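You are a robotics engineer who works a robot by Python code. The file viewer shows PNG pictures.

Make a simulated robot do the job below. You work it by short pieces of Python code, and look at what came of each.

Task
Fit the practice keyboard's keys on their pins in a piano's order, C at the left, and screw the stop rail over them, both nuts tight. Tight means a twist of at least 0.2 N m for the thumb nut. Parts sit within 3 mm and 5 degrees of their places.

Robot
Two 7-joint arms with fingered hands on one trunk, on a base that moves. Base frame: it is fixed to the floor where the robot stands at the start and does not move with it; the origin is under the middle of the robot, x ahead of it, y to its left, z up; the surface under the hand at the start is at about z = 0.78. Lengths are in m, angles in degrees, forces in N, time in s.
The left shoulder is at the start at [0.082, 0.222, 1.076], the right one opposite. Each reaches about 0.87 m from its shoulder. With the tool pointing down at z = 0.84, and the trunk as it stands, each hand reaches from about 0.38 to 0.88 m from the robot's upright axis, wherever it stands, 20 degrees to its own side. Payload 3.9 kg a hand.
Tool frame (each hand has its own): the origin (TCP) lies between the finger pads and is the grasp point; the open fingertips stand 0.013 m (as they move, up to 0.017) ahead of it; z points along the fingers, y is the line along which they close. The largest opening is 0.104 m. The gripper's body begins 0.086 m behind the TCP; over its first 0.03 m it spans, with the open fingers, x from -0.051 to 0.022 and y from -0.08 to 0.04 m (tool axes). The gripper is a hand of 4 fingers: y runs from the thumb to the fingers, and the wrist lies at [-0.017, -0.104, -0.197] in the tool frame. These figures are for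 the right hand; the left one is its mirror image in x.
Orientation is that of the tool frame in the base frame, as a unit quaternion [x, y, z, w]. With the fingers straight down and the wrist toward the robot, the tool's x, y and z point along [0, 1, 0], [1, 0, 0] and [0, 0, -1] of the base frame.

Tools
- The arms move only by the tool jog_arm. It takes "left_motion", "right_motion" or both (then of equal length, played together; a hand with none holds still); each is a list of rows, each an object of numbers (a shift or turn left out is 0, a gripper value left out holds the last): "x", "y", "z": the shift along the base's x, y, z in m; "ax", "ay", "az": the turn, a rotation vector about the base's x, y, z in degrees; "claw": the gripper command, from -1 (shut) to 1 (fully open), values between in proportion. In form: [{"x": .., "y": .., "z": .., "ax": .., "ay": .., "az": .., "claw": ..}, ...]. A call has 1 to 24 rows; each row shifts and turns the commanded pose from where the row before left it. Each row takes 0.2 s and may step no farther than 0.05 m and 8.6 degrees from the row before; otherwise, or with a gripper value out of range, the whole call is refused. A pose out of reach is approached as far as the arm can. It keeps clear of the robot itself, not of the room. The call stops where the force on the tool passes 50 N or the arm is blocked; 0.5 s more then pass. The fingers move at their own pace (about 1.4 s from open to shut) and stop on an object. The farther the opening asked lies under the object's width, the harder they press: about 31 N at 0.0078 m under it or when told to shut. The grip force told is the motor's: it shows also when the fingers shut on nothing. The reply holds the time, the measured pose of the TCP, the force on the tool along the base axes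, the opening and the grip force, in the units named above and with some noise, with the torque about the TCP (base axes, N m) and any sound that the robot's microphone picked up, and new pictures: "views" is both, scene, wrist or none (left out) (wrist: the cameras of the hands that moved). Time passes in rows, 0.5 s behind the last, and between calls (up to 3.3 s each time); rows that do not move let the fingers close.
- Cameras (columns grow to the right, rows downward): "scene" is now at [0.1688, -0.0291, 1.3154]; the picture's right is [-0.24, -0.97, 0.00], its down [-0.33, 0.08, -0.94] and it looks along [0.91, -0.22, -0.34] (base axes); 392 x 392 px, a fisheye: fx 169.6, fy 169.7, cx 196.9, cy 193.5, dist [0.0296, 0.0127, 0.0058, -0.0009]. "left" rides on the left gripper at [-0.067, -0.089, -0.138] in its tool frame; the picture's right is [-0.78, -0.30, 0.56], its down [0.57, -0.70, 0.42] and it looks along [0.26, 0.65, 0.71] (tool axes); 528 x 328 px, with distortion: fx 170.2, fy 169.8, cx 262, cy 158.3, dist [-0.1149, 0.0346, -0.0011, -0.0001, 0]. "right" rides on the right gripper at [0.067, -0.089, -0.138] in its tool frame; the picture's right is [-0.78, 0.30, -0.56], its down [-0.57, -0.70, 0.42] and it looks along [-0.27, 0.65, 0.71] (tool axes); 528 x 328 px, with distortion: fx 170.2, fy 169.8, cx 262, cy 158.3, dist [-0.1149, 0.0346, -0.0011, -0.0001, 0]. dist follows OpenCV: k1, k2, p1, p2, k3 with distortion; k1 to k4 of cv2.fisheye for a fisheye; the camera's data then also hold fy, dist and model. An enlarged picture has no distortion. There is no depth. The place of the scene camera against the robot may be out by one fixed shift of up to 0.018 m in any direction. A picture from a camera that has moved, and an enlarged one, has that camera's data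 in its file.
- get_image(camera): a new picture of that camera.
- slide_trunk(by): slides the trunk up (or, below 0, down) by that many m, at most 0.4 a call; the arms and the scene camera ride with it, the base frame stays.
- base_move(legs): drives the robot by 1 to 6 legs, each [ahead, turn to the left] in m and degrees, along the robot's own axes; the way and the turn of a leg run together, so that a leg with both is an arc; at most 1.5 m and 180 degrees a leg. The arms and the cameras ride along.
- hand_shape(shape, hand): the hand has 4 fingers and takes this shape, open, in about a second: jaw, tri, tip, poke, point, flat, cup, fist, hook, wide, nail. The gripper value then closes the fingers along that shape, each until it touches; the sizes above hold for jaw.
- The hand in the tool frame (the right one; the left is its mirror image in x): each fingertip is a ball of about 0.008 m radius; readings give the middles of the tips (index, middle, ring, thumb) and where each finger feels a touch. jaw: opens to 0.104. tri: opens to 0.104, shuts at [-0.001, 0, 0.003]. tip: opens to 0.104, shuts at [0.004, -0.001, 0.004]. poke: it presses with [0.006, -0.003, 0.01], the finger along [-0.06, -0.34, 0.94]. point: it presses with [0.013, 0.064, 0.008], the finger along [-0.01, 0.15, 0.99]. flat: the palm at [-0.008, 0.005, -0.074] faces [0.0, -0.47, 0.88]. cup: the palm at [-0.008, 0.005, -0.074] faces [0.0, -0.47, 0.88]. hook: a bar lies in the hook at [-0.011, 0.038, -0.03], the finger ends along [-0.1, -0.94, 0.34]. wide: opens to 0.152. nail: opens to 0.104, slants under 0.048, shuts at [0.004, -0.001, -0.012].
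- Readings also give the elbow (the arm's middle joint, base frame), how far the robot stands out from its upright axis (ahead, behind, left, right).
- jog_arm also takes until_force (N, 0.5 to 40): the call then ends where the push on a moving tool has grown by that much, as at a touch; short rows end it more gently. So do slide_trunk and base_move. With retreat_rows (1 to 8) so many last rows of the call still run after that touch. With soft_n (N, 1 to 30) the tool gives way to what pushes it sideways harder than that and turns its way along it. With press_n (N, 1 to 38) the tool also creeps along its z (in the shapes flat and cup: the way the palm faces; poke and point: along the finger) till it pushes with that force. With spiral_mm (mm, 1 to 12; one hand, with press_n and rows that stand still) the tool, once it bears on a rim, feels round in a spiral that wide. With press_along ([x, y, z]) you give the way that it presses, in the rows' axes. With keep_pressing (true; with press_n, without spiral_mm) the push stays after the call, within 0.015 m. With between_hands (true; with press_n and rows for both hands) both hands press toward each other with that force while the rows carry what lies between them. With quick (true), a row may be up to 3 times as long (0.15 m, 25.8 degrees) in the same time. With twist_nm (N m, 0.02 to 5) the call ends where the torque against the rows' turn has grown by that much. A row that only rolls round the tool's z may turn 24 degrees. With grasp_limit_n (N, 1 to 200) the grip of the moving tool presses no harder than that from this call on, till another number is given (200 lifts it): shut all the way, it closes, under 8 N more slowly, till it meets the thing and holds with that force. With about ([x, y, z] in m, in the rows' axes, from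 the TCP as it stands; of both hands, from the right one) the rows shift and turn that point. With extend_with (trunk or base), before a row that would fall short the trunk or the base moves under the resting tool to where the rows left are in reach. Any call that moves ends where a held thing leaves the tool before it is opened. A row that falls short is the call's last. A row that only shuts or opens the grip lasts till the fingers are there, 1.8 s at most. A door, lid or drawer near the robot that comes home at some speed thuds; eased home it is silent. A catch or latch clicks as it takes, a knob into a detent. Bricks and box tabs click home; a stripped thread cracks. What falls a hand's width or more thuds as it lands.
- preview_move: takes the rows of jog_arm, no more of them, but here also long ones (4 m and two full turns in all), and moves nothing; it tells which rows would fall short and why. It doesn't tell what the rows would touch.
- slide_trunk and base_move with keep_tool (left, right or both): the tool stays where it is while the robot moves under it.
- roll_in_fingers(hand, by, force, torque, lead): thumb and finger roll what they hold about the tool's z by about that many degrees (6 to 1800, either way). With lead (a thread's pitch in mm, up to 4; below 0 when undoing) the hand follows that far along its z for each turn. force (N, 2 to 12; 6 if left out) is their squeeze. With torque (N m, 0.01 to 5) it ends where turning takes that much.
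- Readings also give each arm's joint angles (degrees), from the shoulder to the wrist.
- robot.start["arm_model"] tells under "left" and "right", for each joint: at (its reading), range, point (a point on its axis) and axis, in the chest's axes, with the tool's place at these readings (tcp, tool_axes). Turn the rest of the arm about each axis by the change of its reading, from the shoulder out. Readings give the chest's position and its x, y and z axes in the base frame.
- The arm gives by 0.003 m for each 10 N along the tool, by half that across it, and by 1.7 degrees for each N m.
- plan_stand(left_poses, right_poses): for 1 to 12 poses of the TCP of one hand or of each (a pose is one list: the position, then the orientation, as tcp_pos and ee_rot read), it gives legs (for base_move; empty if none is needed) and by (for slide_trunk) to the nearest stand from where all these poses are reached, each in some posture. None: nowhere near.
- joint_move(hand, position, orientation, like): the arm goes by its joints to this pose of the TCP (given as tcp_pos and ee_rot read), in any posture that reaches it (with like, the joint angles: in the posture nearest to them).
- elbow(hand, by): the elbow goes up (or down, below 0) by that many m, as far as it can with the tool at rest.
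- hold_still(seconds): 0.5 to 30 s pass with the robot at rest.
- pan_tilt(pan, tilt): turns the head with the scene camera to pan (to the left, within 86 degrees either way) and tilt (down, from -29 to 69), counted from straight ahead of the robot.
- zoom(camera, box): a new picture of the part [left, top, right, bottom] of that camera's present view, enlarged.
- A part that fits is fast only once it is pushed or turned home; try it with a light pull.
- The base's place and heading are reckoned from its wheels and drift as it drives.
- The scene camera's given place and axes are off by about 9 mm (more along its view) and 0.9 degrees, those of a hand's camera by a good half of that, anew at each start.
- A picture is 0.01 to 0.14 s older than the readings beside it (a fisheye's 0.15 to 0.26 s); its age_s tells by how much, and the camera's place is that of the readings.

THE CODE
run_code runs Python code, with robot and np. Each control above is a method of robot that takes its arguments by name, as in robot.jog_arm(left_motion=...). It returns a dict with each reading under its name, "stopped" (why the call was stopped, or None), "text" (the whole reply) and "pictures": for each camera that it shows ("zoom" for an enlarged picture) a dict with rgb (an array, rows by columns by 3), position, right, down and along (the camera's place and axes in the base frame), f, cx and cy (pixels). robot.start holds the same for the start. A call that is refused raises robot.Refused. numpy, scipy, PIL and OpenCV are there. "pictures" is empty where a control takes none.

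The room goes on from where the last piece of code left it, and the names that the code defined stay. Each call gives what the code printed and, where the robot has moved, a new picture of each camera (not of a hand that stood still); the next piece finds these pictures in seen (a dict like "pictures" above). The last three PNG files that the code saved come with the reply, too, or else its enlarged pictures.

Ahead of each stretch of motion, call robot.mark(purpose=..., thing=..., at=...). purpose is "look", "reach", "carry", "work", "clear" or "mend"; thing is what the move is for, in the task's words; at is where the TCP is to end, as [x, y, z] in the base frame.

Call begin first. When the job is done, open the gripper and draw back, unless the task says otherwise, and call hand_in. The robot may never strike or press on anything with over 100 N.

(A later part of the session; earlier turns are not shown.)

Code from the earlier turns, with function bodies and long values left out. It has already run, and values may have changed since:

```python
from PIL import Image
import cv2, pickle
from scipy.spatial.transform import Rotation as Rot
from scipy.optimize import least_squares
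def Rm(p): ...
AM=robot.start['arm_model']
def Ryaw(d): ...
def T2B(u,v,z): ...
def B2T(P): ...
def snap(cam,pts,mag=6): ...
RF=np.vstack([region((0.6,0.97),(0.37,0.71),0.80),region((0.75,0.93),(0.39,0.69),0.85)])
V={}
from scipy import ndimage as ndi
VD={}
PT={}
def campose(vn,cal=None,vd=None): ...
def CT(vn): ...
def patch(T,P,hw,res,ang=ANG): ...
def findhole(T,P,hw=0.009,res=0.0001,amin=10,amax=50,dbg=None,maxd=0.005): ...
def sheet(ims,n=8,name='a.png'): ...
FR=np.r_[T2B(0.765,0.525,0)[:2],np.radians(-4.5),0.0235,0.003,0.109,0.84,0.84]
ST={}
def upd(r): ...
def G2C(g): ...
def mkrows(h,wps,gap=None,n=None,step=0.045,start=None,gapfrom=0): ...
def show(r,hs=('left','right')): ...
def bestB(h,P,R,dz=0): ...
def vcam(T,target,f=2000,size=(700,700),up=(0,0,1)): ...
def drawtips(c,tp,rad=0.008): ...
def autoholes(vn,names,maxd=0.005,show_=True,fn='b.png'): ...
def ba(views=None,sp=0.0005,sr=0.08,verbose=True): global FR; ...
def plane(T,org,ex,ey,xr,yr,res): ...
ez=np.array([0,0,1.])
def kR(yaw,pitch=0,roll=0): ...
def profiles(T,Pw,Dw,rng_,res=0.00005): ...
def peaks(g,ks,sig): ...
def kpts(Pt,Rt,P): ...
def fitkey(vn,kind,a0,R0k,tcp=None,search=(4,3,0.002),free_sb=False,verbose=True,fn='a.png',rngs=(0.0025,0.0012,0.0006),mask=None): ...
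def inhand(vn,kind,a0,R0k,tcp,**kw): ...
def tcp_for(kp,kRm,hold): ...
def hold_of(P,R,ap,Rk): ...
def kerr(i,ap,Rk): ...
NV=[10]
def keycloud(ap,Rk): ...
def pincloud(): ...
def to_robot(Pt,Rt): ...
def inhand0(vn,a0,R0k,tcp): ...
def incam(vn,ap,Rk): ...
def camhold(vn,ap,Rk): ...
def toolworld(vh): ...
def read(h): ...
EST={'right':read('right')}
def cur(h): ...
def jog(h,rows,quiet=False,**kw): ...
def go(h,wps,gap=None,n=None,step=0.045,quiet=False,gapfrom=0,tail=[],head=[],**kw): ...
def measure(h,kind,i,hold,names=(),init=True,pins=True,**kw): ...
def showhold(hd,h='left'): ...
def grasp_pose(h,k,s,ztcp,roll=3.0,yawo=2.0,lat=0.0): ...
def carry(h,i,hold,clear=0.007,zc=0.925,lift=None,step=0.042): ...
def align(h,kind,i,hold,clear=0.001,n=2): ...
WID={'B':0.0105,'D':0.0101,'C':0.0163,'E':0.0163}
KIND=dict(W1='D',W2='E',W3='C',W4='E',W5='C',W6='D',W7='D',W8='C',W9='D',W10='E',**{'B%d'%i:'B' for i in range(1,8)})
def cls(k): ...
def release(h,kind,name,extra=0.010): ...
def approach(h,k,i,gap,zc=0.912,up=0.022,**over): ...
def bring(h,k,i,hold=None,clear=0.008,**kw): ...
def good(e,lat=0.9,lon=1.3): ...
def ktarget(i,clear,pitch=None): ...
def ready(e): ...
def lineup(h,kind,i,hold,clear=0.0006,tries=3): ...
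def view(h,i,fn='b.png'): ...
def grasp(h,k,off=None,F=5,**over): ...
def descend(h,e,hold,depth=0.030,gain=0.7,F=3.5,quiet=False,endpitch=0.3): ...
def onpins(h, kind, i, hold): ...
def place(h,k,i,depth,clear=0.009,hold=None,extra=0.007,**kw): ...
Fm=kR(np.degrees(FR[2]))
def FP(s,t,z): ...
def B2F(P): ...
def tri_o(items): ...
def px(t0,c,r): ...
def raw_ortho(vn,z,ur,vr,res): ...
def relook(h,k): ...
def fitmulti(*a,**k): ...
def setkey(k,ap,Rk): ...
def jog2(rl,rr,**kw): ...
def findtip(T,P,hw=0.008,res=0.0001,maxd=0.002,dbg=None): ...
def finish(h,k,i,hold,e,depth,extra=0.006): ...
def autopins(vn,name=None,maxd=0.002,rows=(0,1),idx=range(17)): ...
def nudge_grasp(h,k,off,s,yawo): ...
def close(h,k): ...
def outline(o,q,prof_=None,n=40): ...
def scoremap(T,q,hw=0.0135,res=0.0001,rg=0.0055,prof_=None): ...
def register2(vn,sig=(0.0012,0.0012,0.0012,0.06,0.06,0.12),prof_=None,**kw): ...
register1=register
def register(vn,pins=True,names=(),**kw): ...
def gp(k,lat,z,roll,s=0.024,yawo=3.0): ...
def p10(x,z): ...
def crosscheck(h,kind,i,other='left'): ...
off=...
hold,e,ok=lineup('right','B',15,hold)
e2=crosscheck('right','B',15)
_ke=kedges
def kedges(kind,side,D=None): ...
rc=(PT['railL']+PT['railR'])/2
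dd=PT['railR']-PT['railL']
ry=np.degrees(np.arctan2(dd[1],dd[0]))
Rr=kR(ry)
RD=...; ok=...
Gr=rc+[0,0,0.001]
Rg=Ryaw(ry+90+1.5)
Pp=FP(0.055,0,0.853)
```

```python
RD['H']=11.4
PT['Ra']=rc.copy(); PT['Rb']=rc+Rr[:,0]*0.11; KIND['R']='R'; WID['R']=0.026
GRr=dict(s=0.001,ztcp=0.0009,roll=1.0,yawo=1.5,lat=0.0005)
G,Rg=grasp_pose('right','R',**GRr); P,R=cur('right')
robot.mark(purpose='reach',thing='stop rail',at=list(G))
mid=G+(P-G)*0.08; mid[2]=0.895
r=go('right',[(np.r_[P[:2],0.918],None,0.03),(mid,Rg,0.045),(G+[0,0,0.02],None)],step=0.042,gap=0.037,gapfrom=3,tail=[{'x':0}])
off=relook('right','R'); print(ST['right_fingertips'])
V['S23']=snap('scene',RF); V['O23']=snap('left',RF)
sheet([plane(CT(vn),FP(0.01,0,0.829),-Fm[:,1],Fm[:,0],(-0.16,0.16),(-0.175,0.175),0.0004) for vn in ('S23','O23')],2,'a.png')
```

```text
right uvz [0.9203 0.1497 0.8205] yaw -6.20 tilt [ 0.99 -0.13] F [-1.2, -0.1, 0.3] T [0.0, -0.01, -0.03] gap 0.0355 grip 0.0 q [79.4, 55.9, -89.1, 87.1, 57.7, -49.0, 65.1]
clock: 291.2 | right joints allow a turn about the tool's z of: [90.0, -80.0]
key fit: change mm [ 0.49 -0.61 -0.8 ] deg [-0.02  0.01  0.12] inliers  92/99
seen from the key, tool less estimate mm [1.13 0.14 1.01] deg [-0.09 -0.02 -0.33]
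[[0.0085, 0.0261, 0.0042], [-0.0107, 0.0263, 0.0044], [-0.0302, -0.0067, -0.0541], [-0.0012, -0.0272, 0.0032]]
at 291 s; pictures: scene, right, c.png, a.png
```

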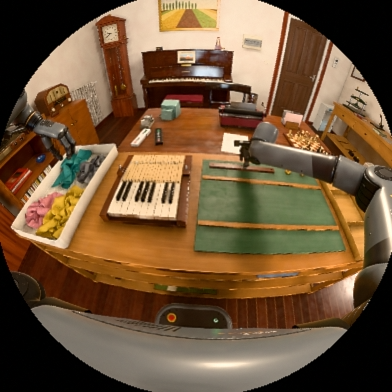

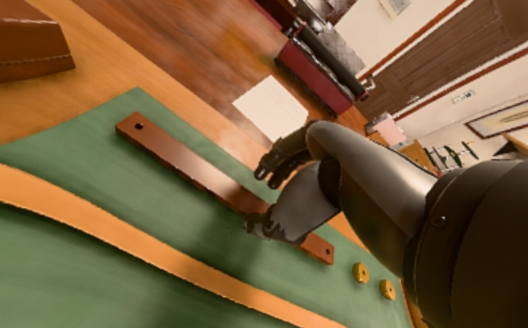

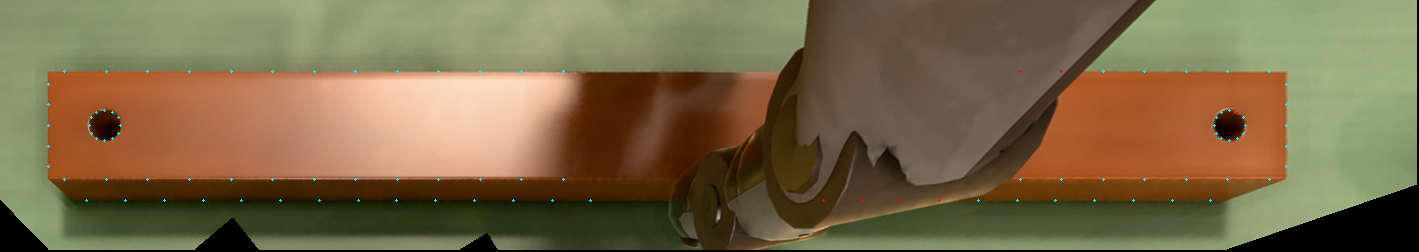

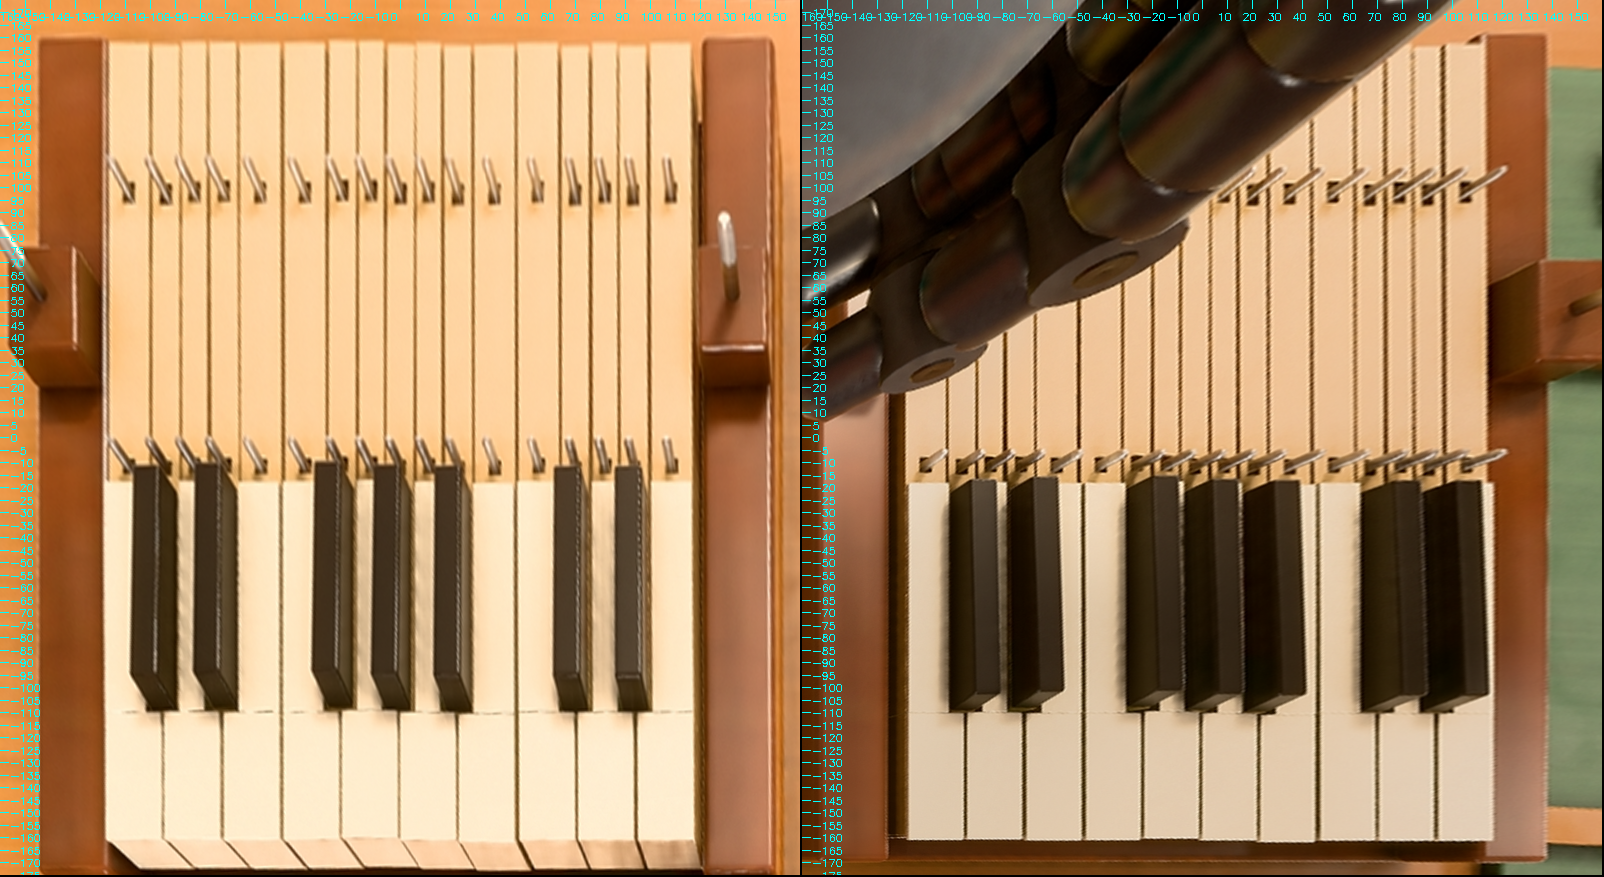

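```python
STUD={'L':FP(0.0549,0.1349,0.8637),'R':FP(0.0549,-0.1349,0.8637)}
RYAW=np.degrees(FR[2])-90
def rtarget(clear,pitch=0.0):
    Rk=kR(RYAW,pitch); return FP(0.0549,0,0.8637+clear+0.012),Rk
def rmeasure(h,hold):
    P,R=cur(h); ap,Rk=P+R@hold[0],R@hold[1]; NV[0]+=1; vh='H%d'%NV[0]
    V[vh]=snap(h,np.vstack([np.array([ap+Rk@[s,t,hh] for s in np.arange(-0.16,0.161,0.01) for t in (-0.022,0,0.022) for hh in (0,-0.02)]),pincloud()]))
    dbg=register2(vh); Pw,Rw=toolworld(vh); print('tool less estimate mm',np.round(B2T(Pw-P)*1e3,2),'deg',np.round(Rot.from_matrix(Rw@R.T).as_rotvec(degrees=True),2))
    if register.n>=3: EST[h]=(Pw,Rw)
    a0,R0k=Pw+Rw@hold[0],Rw@hold[1]; T=CT(vh); o=T[0]['position']; rays=[]
    for sg in (-1,1):
        f=findhole(T,a0+R0k[:,0]*0.135*sg,hw=0.018,res=0.00015,amin=25,amax=65,maxd=0.013)
        if f is not None and abs(f[1][0]/f[1][1]-1)<0.2: rays.append((sg,(f[0]-o)/np.linalg.norm(f[0]-o)))
    def pose(x): return a0+R0k@x[:3],R0k@Rot.from_rotvec([0,x[3],x[4]]).as_matrix()
    if rays:
        x=least_squares(lambda x:np.r_[np.concatenate([np.cross(d_,pose(x)[0]+pose(x)[1][:,0]*0.135*sg-o)/0.0002 for sg,d_ in rays]),x[:3]/0.0015,x[3:]/0.05],np.zeros(5),x_scale=1e-3).x
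        print('holes found',len(rays),np.round(x[:3]*1e3,2),np.round(np.degrees(x[3:]),2)); a0,R0k=pose(x)
    ap,Rk=fitmulti([vh],'R',a0,R0k,Pw,rngs=(0.002,0.0012,0.0008,0.0005,0.0004))
    top=np.array(Image.open('a.png')); sheet(dbg,17,'a.png'); bot=np.array(Image.open('a.png'))
    w=max(top.shape[1],bot.shape[1]); Image.fromarray(np.vstack([np.pad(x,((0,0),(0,w-x.shape[1]),(0,0))) for x in (top,bot)])).save('a.png')
    measure.K=(ap,Rk); measure.vh=vh
    return hold_of(Pw,Rw,ap,Rk),rerr(ap,Rk)
def rerr(ap,Rk):
    e=np.array([Fm.T@(ap+Rk@[sg*0.135,0,-0.012]-STUD[n])*1e3 for sg,n in ((-1,'L'),(1,'R'))])
    print('hole mouths less stud tips (back, left, up) mm: L',np.round(e[0],2),'R',np.round(e[1],2),'roll,pitch,yaw',np.round(Rot.from_matrix(kR(RYAW).T@Rk).as_rotvec(degrees=True),2)); return e
G,Rg=grasp_pose('right','R',**GRr)
r=go('right',[(G-off[0]*0.8,Rg)],step=0.012,until_force=2.5); 
close('right','R')
hold=hold_of(G,Rg,rc,Rr); Pt,Rt=tcp_for(*rtarget(0.012),hold); P,R=cur('right')
robot.mark(purpose='carry',thing='stop rail onto the studs',at=list(Pt-[0,0,0.036]))
r=go('right',[(np.r_[P[:2],0.915],None,0.03),(np.r_[(Pt+(P-Pt)*0.08)[:2],0.915],Rt,0.03),(Pt,None)],step=0.04,tail=[{'x':0}])
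hold,e=rmeasure('right',hold)
```

```text
right uvz [0.9194 0.1496 0.7996] yaw -6.20 tilt [ 0.99 -0.13] F [-0.2, 0.1, 0.1] T [-0.03, 0.04, 0.01] gap 0.0359 grip 0.0 q [77.4, 54.9, -89.4, 86.1, 55.4, -47.6, 66.4]
clock: 292.4 | right_touch: [-, -, -, [0.0029, -0.0313, 0.012]] | right joints allow a turn about the tool's z of: [90.0, -80.0]
closed: gap 0.0207 [[0.0083, 0.0116, 0.0042], [-0.0105, 0.0125, 0.0025], None, [0.0003, -0.0141, 0.0036]]
right uvz [0.8218 0.5218 0.8886] yaw -3.42 tilt [ 1.   -0.09] F [0.1, 0.4, -1.7] T [0.02, 0.01, -0.03] gap 0.0195 grip 17.7 q [97.1, 10.4, -86.4, 70.2, 60.9, -71.5, 85.2]
clock: 297.4 | right_touch: [[0.0077, 0.0116, 0.0035], [-0.0111, 0.0122, 0.003], -, [-0.001, -0.014, 0.0028]] | right joints allow a turn about the tool's z of: [30.0, -90.0]
H113 outlines front/rear [10, 8] of 26 median mm 0.16 shift [-0.43  1.45  0.95] [ 0.   -0.02 -0.1 ]
tool less estimate mm [-0.56  0.12  1.82] deg [-0.29  0.13 -0.49]
holes found 2 [ 0.74 -0.26 -1.11] [-1.33  1.11]
key fit: change mm [ 0.34 -0.2   0.31] deg [-1.33  0.24  0.15] inliers  89/99
hole mouths less stud tips (back, left, up) mm: L [-3.16 -1.18  9.79] R [ 0.44 -1.28 16.33] roll,pitch,yaw [-1.45 -1.4   0.75]
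at 297 s; pictures: scene, right, a.png
```

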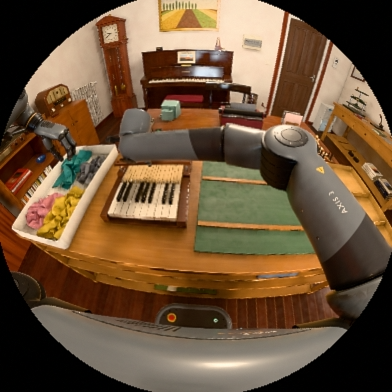

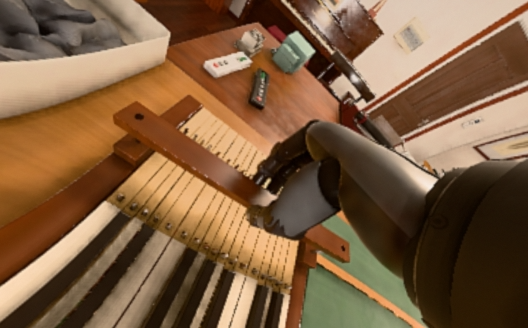

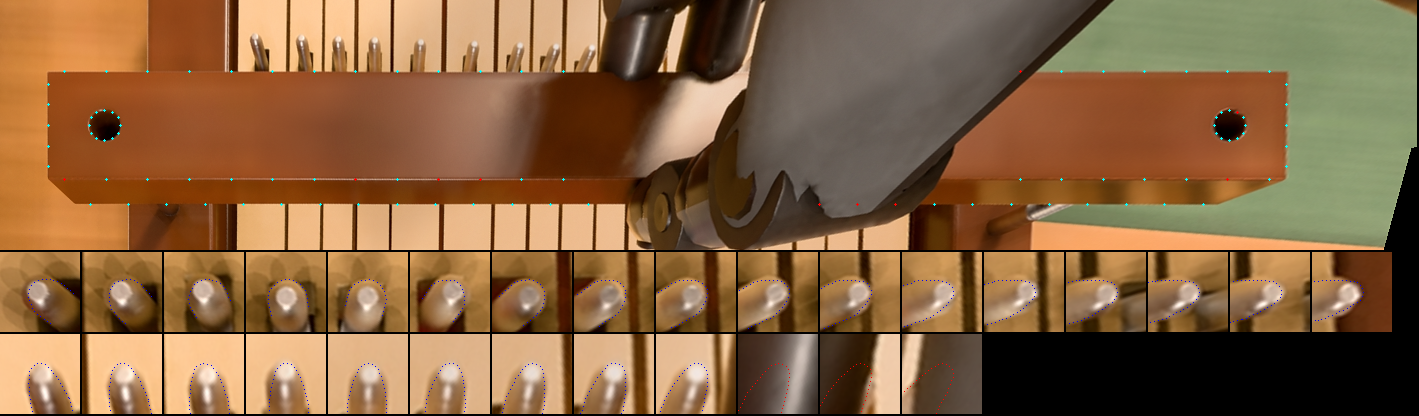

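```python
def rcross(other='left'):
    ap,Rk=measure.K; NV[0]+=1; vo='O%d'%NV[0]
    V[vo]=snap(other,np.vstack([np.array([ap+Rk@[s,t,hh] for s in np.arange(-0.16,0.161,0.01) for t in (-0.02,0,0.02) for hh in (0,-0.03)]),pincloud()]))
    d2=register1(vo); sheet(d2,17,'b.png')
    a2,R2=fitmulti([measure.vh,vo],'R',ap,Rk,cur('right')[0],rngs=(0.0015,0.001,0.0007,0.0005),prior=(0.001,0.001,0.001),fn='c.png'); rcross.vo=vo; return rerr(a2,R2)
Pt,Rt=tcp_for(*rtarget(0.002),hold)
r=go('right',[(Pt,Rt)],n=3,tail=[{'x':0}],quiet=True)
hold,e=rmeasure('right',hold)
vd2=VD[measure.vh].copy(); register1(measure.vh); VD[measure.vh]=vd2
e2=rcross()
```

```text
H114 outlines front/rear [12, 9] of 26 median mm 0.13 shift [-0.84  0.65  0.15] [ 0.01 -0.01 -0.17]
tool less estimate mm [ 0.04  0.06 -0.52] deg [0.22 0.03 0.29]
holes found 2 [-0.09 -0.28 -0.17] [ 0.89 -0.64]
key fit: change mm [-0.2  -0.03  0.04] deg [ 0.31 -0.05 -0.04] inliers  90/99
hole mouths less stud tips (back, left, up) mm: L [0.71 0.64 3.84] R [-1.14  0.49 -1.14] roll,pitch,yaw [ 0.25  1.06 -0.39]
H114 landmarks front/rear/other [13, 8] 0 of 21 median mm 0.06 shift [-0.81  0.57  0.22] [ 0.03  0.02 -0.12]
O115 landmarks front/rear/other [11, 3] 0 of 16 median mm 0.12 shift [ 0.07 -0.55  0.05] [-0.03  0.01  0.01]
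key fit: change mm [-0.06 -0.08 -0.04] deg [ 0.63 -0.03 -0.01] inliers  91/99 48/99
hole mouths less stud tips (back, left, up) mm: L [0.82 0.7  3.71] R [-1.1   0.55 -1.13] roll,pitch,yaw [ 0.89  1.03 -0.41]
at 298 s; pictures: scene, right, a.png, b.png, c.png
```

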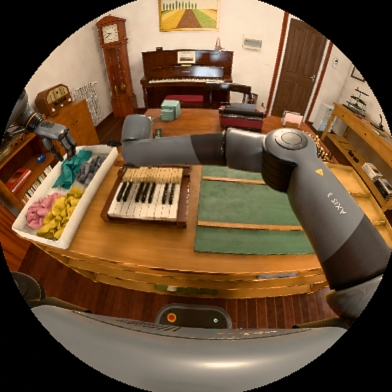

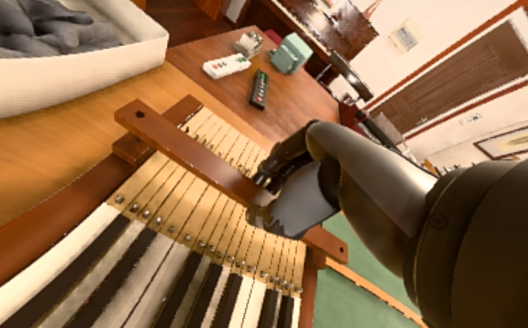

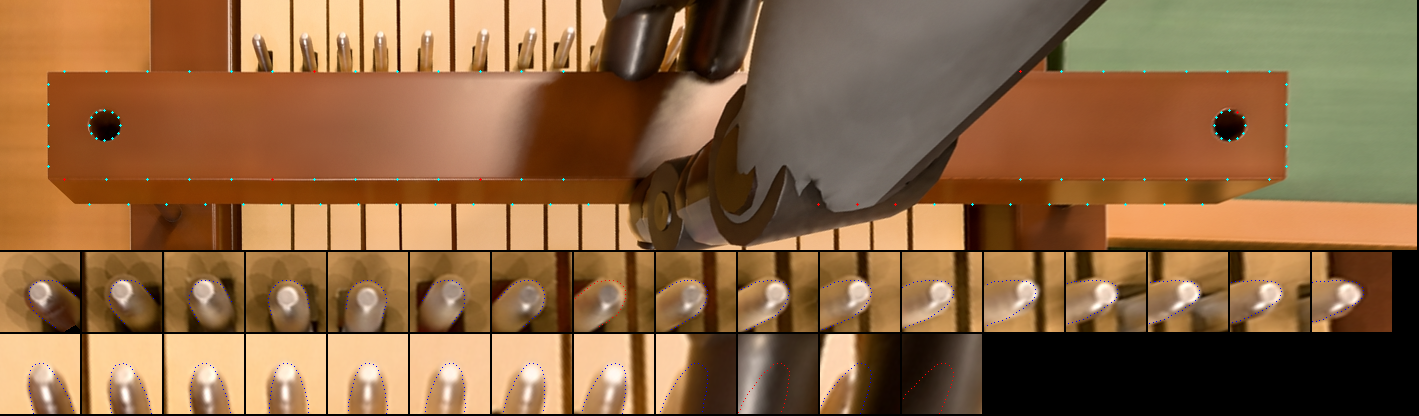

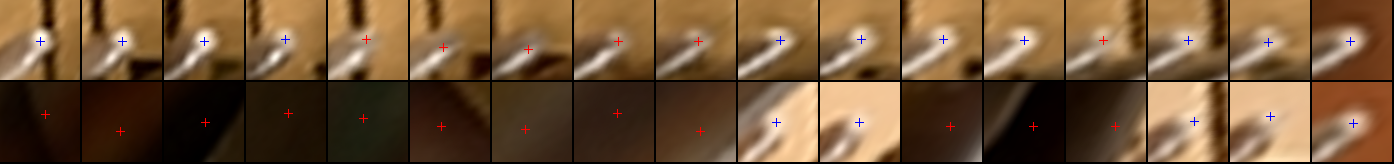

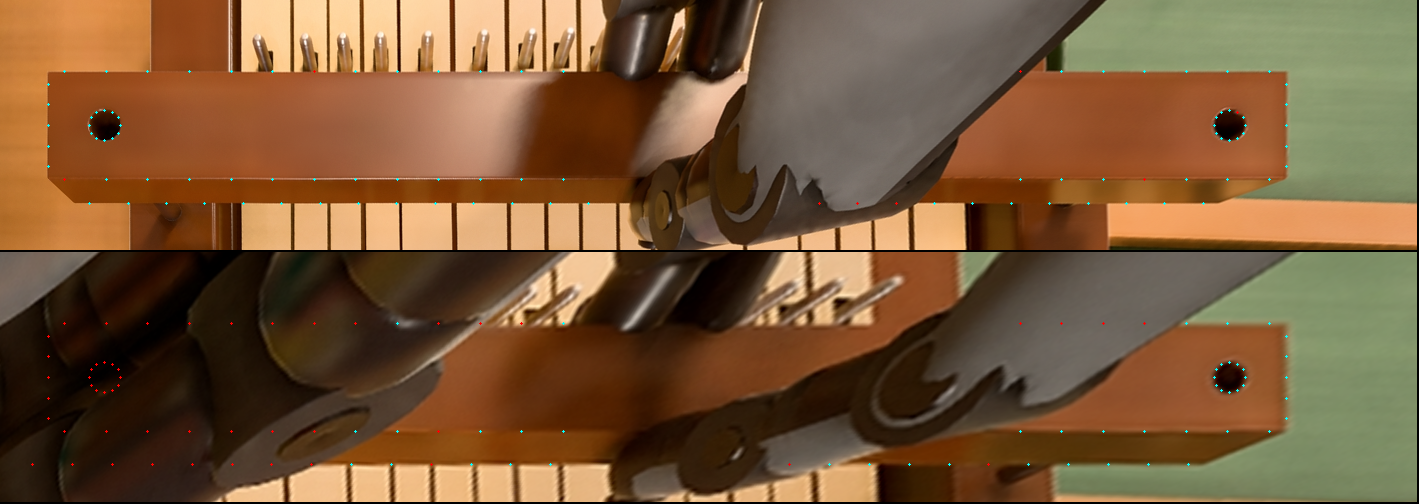

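```python
em=(e+e2)/2; c=-0.8*(Fm@[em[:,0].mean(),em[:,1].mean(),0])*1e-3; yw=0.85*np.degrees((em[0,0]-em[1,0])/270); pt=np.degrees((em[0,2]-em[1,2])/270)
ax=-Fm[:,0]*pt/3
rows=[dict(x=c[0],y=c[1],z=-0.0005,az=yw),dict(z=-0.002),dict(z=-0.003)]+[dict(z=-0.004,ax=ax[0],ay=ax[1])]*3+[dict(z=-0.004),dict(z=-0.003),dict(z=-0.002)]
r=jog('right',rows,until_force=4)
hold2,e=rmeasure('right',hold)
```

```text
right uvz [0.8224 0.5224 0.8524] yaw -4.03 tilt [2.3  0.08] F [0.8, -0.2, 3.1] T [0.04, 0.02, 0.01] gap 0.0194 grip 17.4 q [94.6, 9.6, -90.1, 70.5, 57.1, -68.1, 89.3]
clock: 300.6 | right_touch: [[0.0077, 0.0124, 0.0038], [-0.0112, 0.0118, 0.0031], -, [-0.0002, -0.0139, 0.0026]] | right joints allow a turn about the tool's z of: [30.0, -90.0]
H116 outlines front/rear [9, 8] of 22 median mm 0.15 shift [0.35 0.8  1.16] [ 0.01 -0.03 -0.03]
tool less estimate mm [-0.41 -0.27  1.13] deg [ 0.21  0.05 -0.02]
holes found 1 [-1.05 -0.46  0.27] [1.98 3.42]
key fit: change mm [1.71 1.11 1.02] deg [-1.43  1.44  1.31] inliers  15/99
hole mouths less stud tips (back, left, up) mm: L [-11.11  -0.94 -14.15] R [ 10.78   0.3  -31.25] roll,pitch,yaw [-1.26  3.58  4.7 ]
at 301 s; pictures: scene, right, a.png
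```

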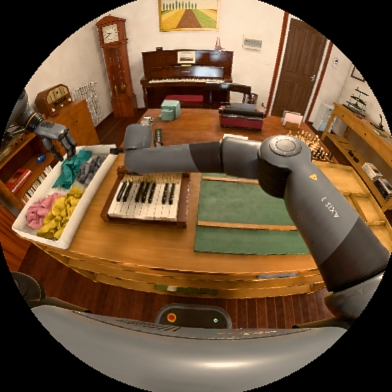

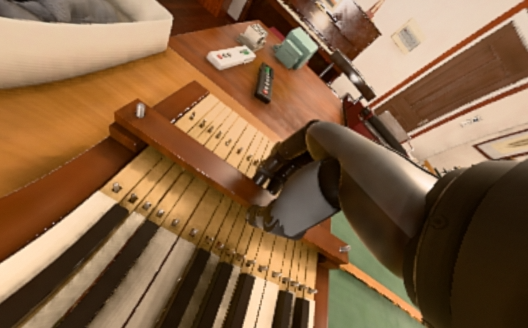

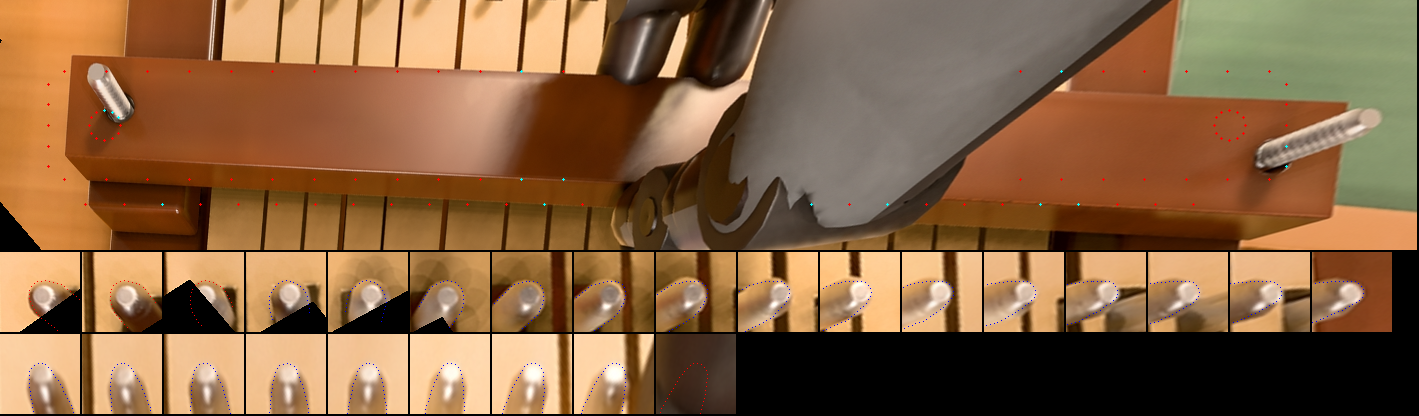

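```python
for nm,P_ in (('studL',STUD['L']),('studR',STUD['R']),('nut1',PT['nut1']),('nut2',PT['nut2'])):
    for yw in ((-30,-10,10) if nm[0]=='n' else (0,15,30,45,60)):
        print(nm,yw,*bestB('right',P_+[0,0,0.0],Ryaw(yw)),'|',*bestB('right',P_+[0,0,0.035],Ryaw(yw))[1:])
ims=[]
for vn in ('H62','H104','H111'):
    if vn in V:
        for n in ('nut1','nut2'): ims.append(vcam(CT(vn),PT[n]-[0,0,0.007],2600*np.linalg.norm(PT[n]-campose(vn)[1])/0.3,(400,340))['rgb'])
c=vcam(CT('H116'),STUD['R']-[0,0,0.006],4000,(400,340)); ims.append(c['rgb'])
sheet(ims,4,'a.png')
```

```text
studL 0 [ 105  -23 -102   25   84  -55   73] 21.2 0 | 19.9 0
studL 15 [ 104  -23 -100   22   89  -49   54] 13.2 0 | 12.2 0
studL 30 [102 -21 -91  21  90 -45  33] 10.4 1 | 9.5 2
studL 45 [100 -19 -80  21  91 -45  10] 13.2 3 | 12.3 4
studL 60 [ 97 -18 -68  21  91 -46 -12] 20.9 5 | 20.0 6
studR 0 [ 86  36 -84  95  53 -69  81] 0.0 46 | 0.0 46
studR 15 [ 80  38 -78  96  54 -63  63] 0.0 48 | 0.0 47
studR 30 [ 76  38 -72  95  60 -58  42] 0.0 49 | 0.0 48
studR 45 [ 74  38 -67  91  71 -56  19] 0.0 52 | 0.0 52
studR 60 [ 73  35 -62  85  82 -58  -6] 0.0 56 | 0.0 54
nut1 -30 [ 50  60 -52  76  46 -61  56] 0.0 54 | 0.0 50
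nut1 -10 [ 48  60 -45  75  58 -54  28] 0.0 61 | 0.0 57
nut1 10 [ 49  58 -40  67  75 -55  -5] 0.0 60 | 0.0 57
nut2 -30 [ 48  61 -46  67  51 -57  43] 0.0 58 | 0.0 54
nut2 -10 [ 48  60 -40  63  66 -52  12] 0.0 60 | 0.0 57
nut2 10 [ 52  55 -32  49  79 -59 -24] 0.0 47 | 0.0 50
at 301 s; pictures: a.png
```

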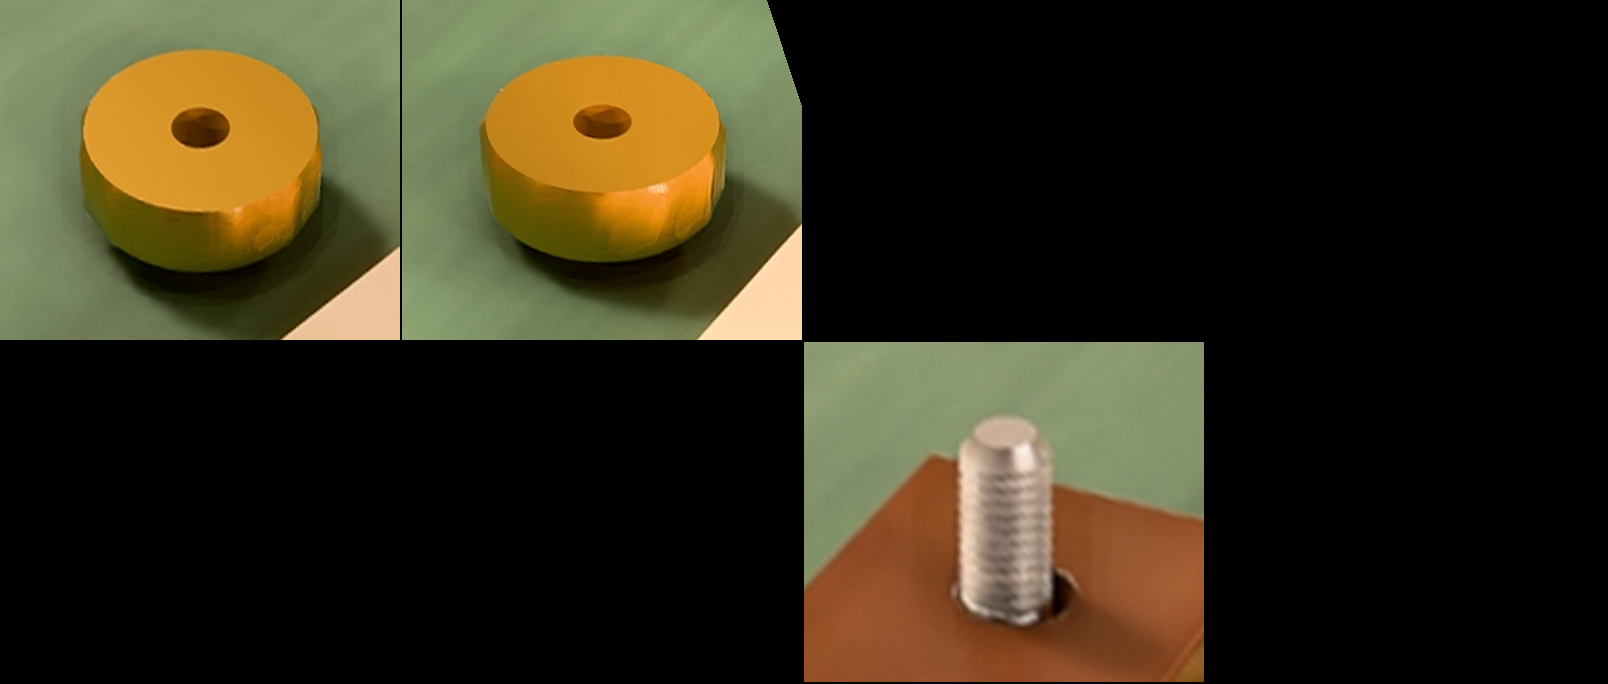

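```python
p=robot.get_image(camera='scene')['pictures']['scene']
Image.fromarray(p['rgb']).resize((980,980),Image.LANCZOS).save('s.png')
NV[0]+=1; vn='s%d'%NV[0]
pts=np.vstack([pincloud(),[PT['nut1'],PT['nut2'],STUD['R'],STUD['L']]])
V[vn]=snap('scene',pts)
print(vn,len(V[vn]['tiles']))
print(PT['nut1'],PT['nut2'],STUD)
T=CT(vn)
a=vcam(T,(PT['nut1']+PT['nut2'])/2,f=3000,size=(700,500))['rgb']
b=vcam(T,STUD['R'],f=3000,size=(500,500))['rgb']
c=vcam(T,STUD['L'],f=3000,size=(500,500))['rgb']
sheet([a,b,c],3,'a.png')
```

```text
s117 3
[ 0.902  -0.1727  0.8014] [ 0.8913 -0.2518  0.8015] {'L': array([0.8868, 0.5609, 0.8637]), 'R': array([0.8636, 0.2921, 0.8637])}
at 301 s; pictures: s.png
```

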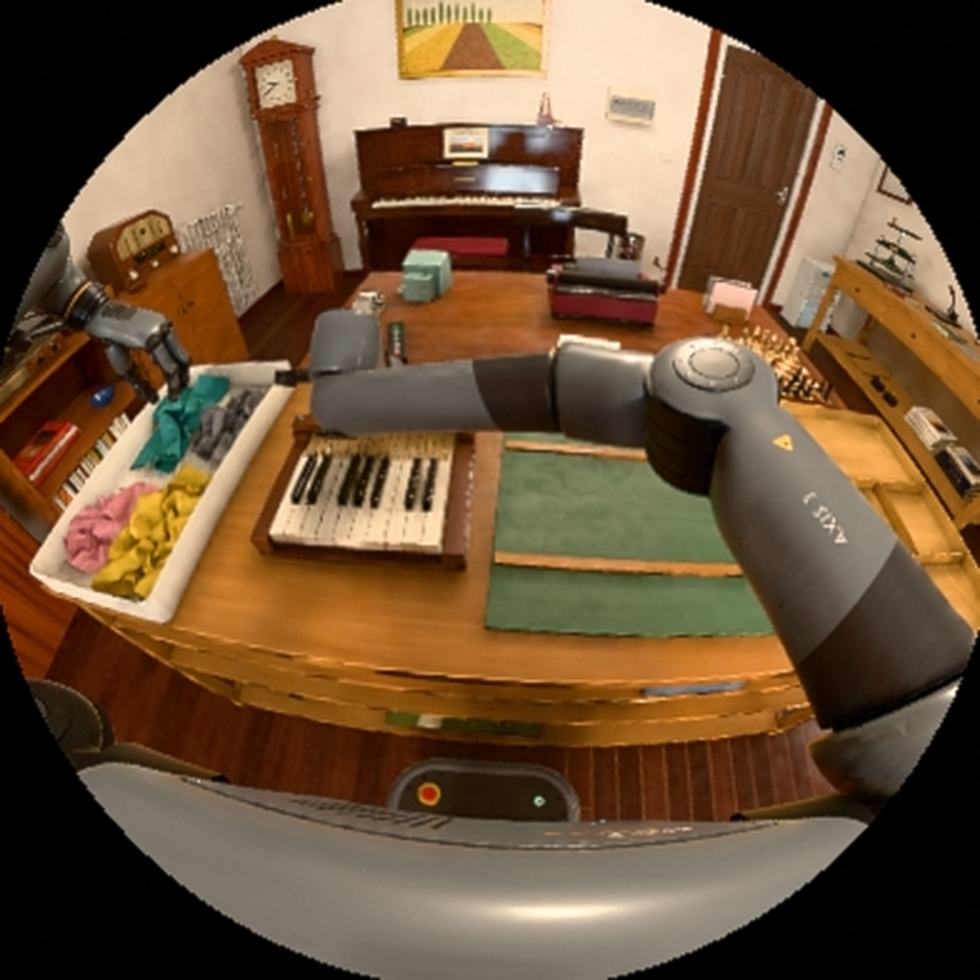

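```python
import os
print(os.getcwd(), [ (f,os.path.getmtime(f)) for f in ['a.png','s.png']])
print(AM['right'])
for nm,P in [('nut1',PT['nut1']),('nut2',PT['nut2']),('R',STUD['R']),('L',STUD['L'])]:
    for yw in (-40,-20,0,20,40,60):
        print(nm,yw,bestB('right',P+[0,0,0.0],Ryaw(yw)))
```

```text
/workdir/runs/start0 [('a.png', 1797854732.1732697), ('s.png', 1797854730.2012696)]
{'at': [87.49, 60.1, -46.54, 107.09, -105.93, 98.82, -118.63], 'range': [[-66.0, 170.0], [-23.0, 147.0], [-147.0, 147.0], [2.0, 144.0], [-164.0, 164.0], [-115.0, 115.0], [-172.0, 172.0]], 'point': [[0.0698, -0.1536, 0.0001], [0.0903, -0.2173, 0.0188], [0.1538, -0.2746, 0.0336], [0.3175, -0.3872, 0.0824], [0.3741, -0.3052, 0.1359], [0.3972, -0.0747, 0.1978], [0.4303, -0.0747, 0.1539]], 'axis': [[-0.0001, -0.9554, 0.2954], [-0.0437, -0.2952, -0.9545], [0.7317, -0.6599, 0.1706], [-0.4362, -0.261, 0.8612], [0.2857, 0.8674, 0.4075], [-0.7008, 0.4791, -0.5285], [0.6021, 0.0, -0.7984]], 'slides': [False, False, False, False, False, False, False], 'tcp': [0.5017, -0.0579, 0.0013], 'tool_axes': [[-0.0001, 1.0, 0.0], [1.0, 0.0001, 0.0003], [0.0003, 0.0, -1.0]]}
nut1 -40 (array([ 51,  57, -52,  75,  42, -67,  66]), 0.0, 48)
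nut1 -20 (array([ 49,  61, -49,  76,  52, -56,  43]), 0.0, 58)
nut1 0 (array([ 48,  60, -44,  72,  67, -52,  12]), 0.0, 62)
nut1 20 (array([ 51,  55, -36,  61,  81, -59, -22]), 0.0, 56)
nut1 40 (array([ 62,  46, -34,  35,  90, -71, -57]), 0.0, 33)
nut1 60 (array([ 69,  42, -33,  21,  91, -79, -81]), 18.9, 18)
nut2 -40 (array([ 49,  59, -46,  66,  45, -62,  55]), 0.0, 53)
nut2 -20 (array([ 47,  61, -42,  66,  57, -54,  28]), 0.0, 61)
nut2 0 (array([ 49,  58, -37,  58,  73, -54,  -5]), 0.0, 55)
nut2 20 (array([ 59,  50, -30,  35,  84, -64, -43]), 0.0, 32)
nut2 40 (array([ 66,  47, -33,  21,  91, -71, -70]), 18.6, 18)
nut2 60 (array([ 67,  47, -32,  21,  91, -77, -87]), 40.6, 18)
R -40 (array([ 103,   23, -100,   83,   73,  -82,  119]), 0.0, 33)
R -20 (array([ 95,  30, -93,  91,  60, -76, 102]), 0.0, 38)
R 0 (array([ 86,  36, -84,  95,  53, -69,  81]), 0.0, 46)
R 20 (array([ 78,  38, -76,  96,  55, -61,  56]), 0.0, 48)
R 40 (array([ 74,  38, -69,  93,  67, -56,  26]), 0.0, 51)
R 60 (array([ 73,  35, -62,  85,  82, -58,  -6]), 0.0, 56)
L -40 (array([ 107,  -23, -101,   29,   81,  -71,  111]), 58.7, 0)
L -20 (array([ 106,  -23, -102,   28,   81,  -63,   94]), 38.1, 0)
L 0 (array([ 105,  -23, -102,   25,   84,  -55,   73]), 21.2, 0)
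L 20 (array([104, -23, -97,  21,  90, -48,  47]), 11.6, 0)
L 40 (array([100, -20, -84,  21,  90, -45,  18]), 11.6, 3)
L 60 (array([ 97, -18, -68,  21,  91, -46, -12]), 20.9, 5)
at 301 s; pictures: none, as the robot has not moved
```

```python
P,R=cur('right')
Rn=Ryaw(5)
PINCH=np.array([0.004,-0.0005,0.004])
hov=np.r_[PT['nut1'][:2],0.848]-Rn@PINCH
robot.mark(purpose='clear',thing='stop rail',at=list(map(float,P+[0,0,0.05])))
jog('right',[{'claw':G2C(0.040)},{'claw':G2C(0.040)}],quiet=True)
print(ST['right_finger_gap'],ST['right_touch'] if 'right_touch' in ST else None,ST['right_ft_force'])
robot.mark(purpose='reach',thing='thumb nut',at=list(map(float,hov)))
rows=mkrows('right',[(P+[0,0,0.065],None,0.03),(np.r_[hov[:2],0.915]+[0,0.03,0],Rn,0.05),(hov,Rn)],step=0.045)
print(len(rows)); 
Q=P.copy()
for w in rows:
    Q=Q+[w['x'],w['y'],w['z']]; print(np.round(B2T(Q),3),end=' ')
r=jog('right',rows)
r=upd(robot.hand_shape(shape='tip',hand='right')); show(r,('right',)); print(ST['right_fingertips'])
```

```text
0.0387 [[0.0077, 0.0124, 0.0038], [-0.0112, 0.0118, 0.0031], None, [-0.0002, -0.0139, 0.0026]] [-0.2, -0.3, 0.8]
18
[0.822 0.522 0.87 ] [0.822 0.519 0.904] [0.828 0.483 0.918] [0.835 0.441 0.918] [0.842 0.399 0.918] [0.849 0.357 0.917] [0.856 0.315 0.917] [0.862 0.273 0.917] [0.869 0.231 0.917] [0.876 0.189 0.916] [0.883 0.147 0.916] [0.89  0.105 0.916] [0.896 0.064 0.916] [0.903 0.022 0.915] [ 0.91  -0.02   0.912] [ 0.915 -0.055  0.89 ] [ 0.916 -0.068  0.864] [ 0.917 -0.073  0.852] right uvz [ 0.917  -0.0733  0.852 ] yaw 5.00 tilt [0. 0.] F [-0.5, 0.0, 0.2] T [-0.02, -0.04, 0.02] gap 0.0392 grip 0.0 q [73.5, 71.7, -80.1, 73.1, 94.3, -41.7, 6.3]
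clock: 306.2 | right joints allow a turn about the tool's z of: [110.0, -30.0]
right uvz [ 0.917  -0.0733  0.852 ] yaw 5.00 tilt [0. 0.] F [0.5, -0.5, -0.2] T [0.01, -0.01, 0.02] gap 0.0955 grip 0.0 q [73.5, 71.7, -80.2, 73.2, 94.1, -41.7, 6.6]
clock: 307.1
[[0.0124, 0.057, 0.0039], [-0.0114, -0.0032, -0.0417], [-0.0305, -0.0074, -0.0534], [-0.0006, -0.06, 0.0014]]
at 307 s; pictures: scene, right
```

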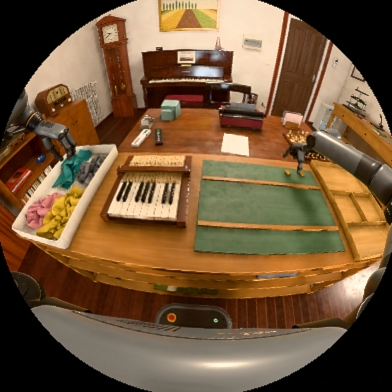

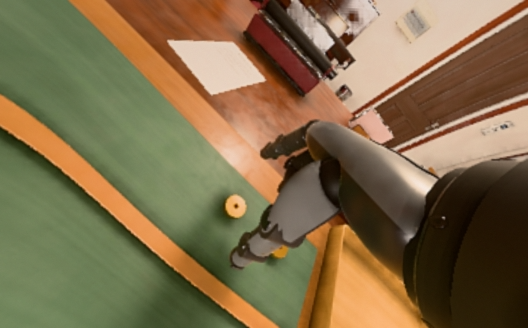

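```python
def newsnap(cam,pts):
    NV[0]+=1; vn=cam[0]+'%d'%NV[0]; V[vn]=snap(cam,np.asarray(pts)); return vn
def ball(P,r):
    return np.array([P+np.array([a,b,c])*r for a in(-1,0,1) for b in (-1,0,1) for c in (-1,0,1)])
vr=newsnap('right',ball(PT['nut1'],0.02))
vs=newsnap('scene',np.vstack([pincloud(),ball(PT['nut1'],0.02),ball(PT['nut2'],0.02),ball(STUD['R'],0.03),ball(STUD['L'],0.03)]))
vl=newsnap('left',np.vstack([pincloud(),ball(STUD['R'],0.03),ball(STUD['L'],0.03)]))
print(vr,vs,vl)
register2(vs); register2(vl)
dbg=[]
print(findhole(CT(vr),PT['nut1'],dbg=dbg),PT['nut1'])
a=vcam(CT(vr),PT['nut1'],f=3000,size=(600,600))['rgb']
b=vcam(CT(vs),(STUD['R']+STUD['L'])/2+T2B(-0.05,0,-0.02),f=2200,size=(1200,700))['rgb']
c=vcam(CT(vl),(STUD['R']+STUD['L'])/2,f=1500,size=(600,600))['rgb']
sheet([a,c],2,'n1.png'); Image.fromarray(b).save('n2.png')
```

```text
r118 s119 l120
s119 outlines front/rear [15, 9] of 27 median mm 0.14 shift [-0.59 -0.86  2.12] [0.04 0.01 0.  ]
l120 outlines front/rear [9, 2] of 12 median mm 0.11 shift [ 0.44 -0.88  1.42] [-0.02 -0.   -0.06]
(array([ 0.8998, -0.173 ,  0.8014]), (np.float64(5.769103342412623), np.float64(5.735547914149273), np.float64(34.65))) [ 0.902  -0.1727  0.8014]
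at 307 s; pictures: n1.png, n2.png
```

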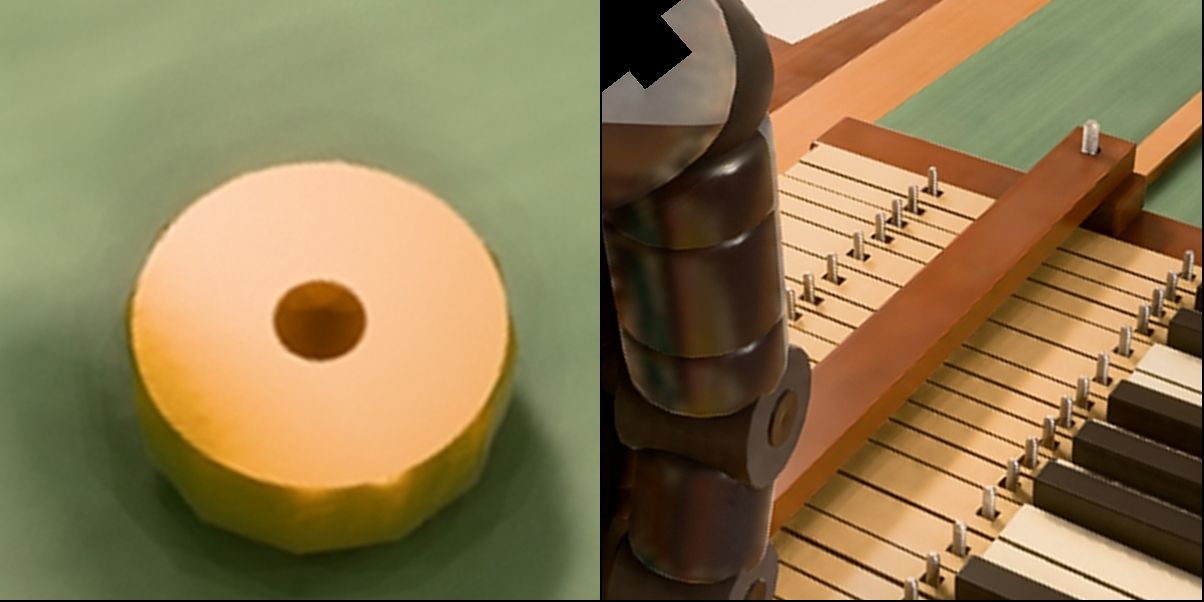

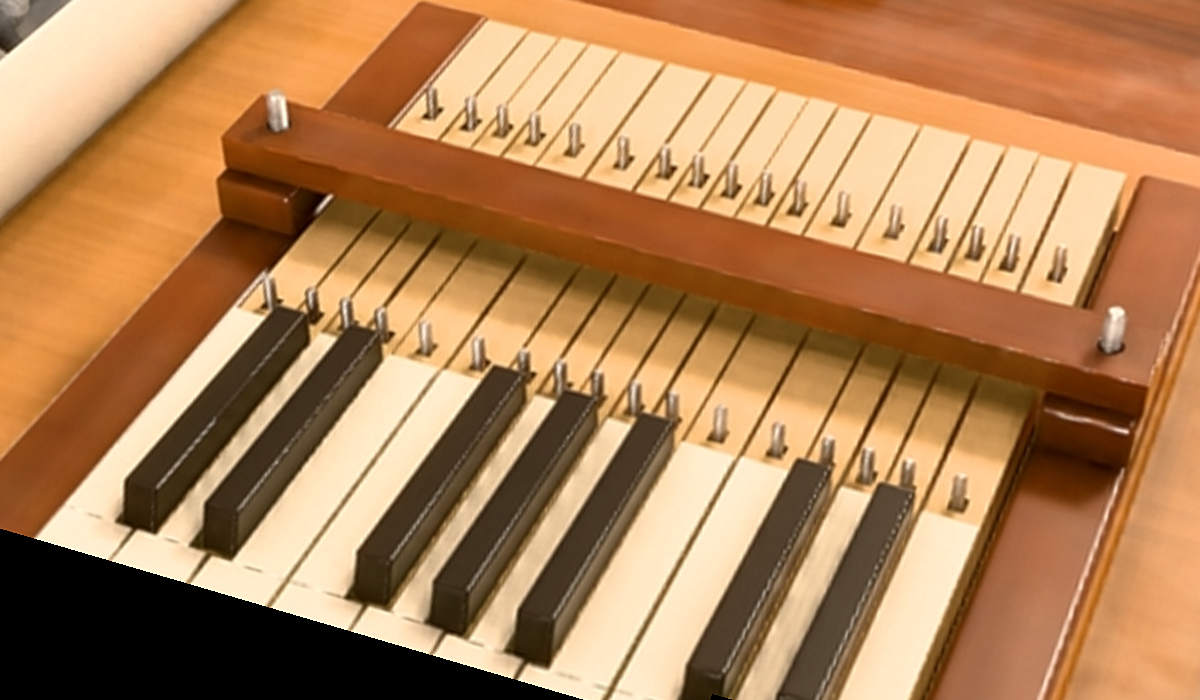

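```python
def TT(vn):
    P,R=toolworld(vn)
    return [dict(t,position=R.T@(np.array(t['position'])-P),right=R.T@np.array(t['right']),down=R.T@np.array(t['down']),along=R.T@np.array(t['along'])) for t in CT(vn)]
def WT(vn,P,R):
    return [dict(t,position=P+R@t['position'],right=R@t['right'],down=R@t['down'],along=R@t['along']) for t in TT(vn)]
P,R=cur('right')
T=WT(vr,P,R)
h=findhole(T,PT['nut1']); print(h, R.T@(h[0]-P))
im=patch(T,h[0],0.02,0.00005)
n=im.shape[0]
im2=im.copy(); cv2.circle(im2,(n//2,n//2),int(0.013/0.00005),(0,0,255),1); cv2.circle(im2,(n//2,n//2),int(0.0135/0.00005),(255,0,0),1)
Image.fromarray(im2).save('n1.png')
g=cv2.GaussianBlur(im.astype(np.float32),(0,0),2)
for a in range(0,360,20):
    rr=np.arange(0.011,0.0155,0.00002); c=n/2+rr*np.cos(np.radians(a))/0.00005; r_=n/2-rr*np.sin(np.radians(a))/0.00005
    v=np.stack([ndi.map_coordinates(g[...,k],[r_,c],order=1) for k in range(3)],1)
    d=np.abs(np.gradient(v[:,0])); print(a,round(rr[np.argmax(d)]*1e3,2),end='; ')
```

```text
(array([ 0.9015, -0.173 ,  0.8014]), (np.float64(5.837341638007879), np.float64(5.793248716601676), np.float64(35.410000000000004))) [ 0.0037 -0.001   0.0506]
0 13.62; 20 13.64; 40 13.56; 60 13.72; 80 13.64; 100 13.62; 120 13.66; 140 13.7; 160 13.6; 180 13.62; 200 13.6; 220 13.52; 240 13.6; 260 13.68; 280 13.54; 300 13.6; 320 13.6; 340 13.6;
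at 307 s; pictures: n1.png
```

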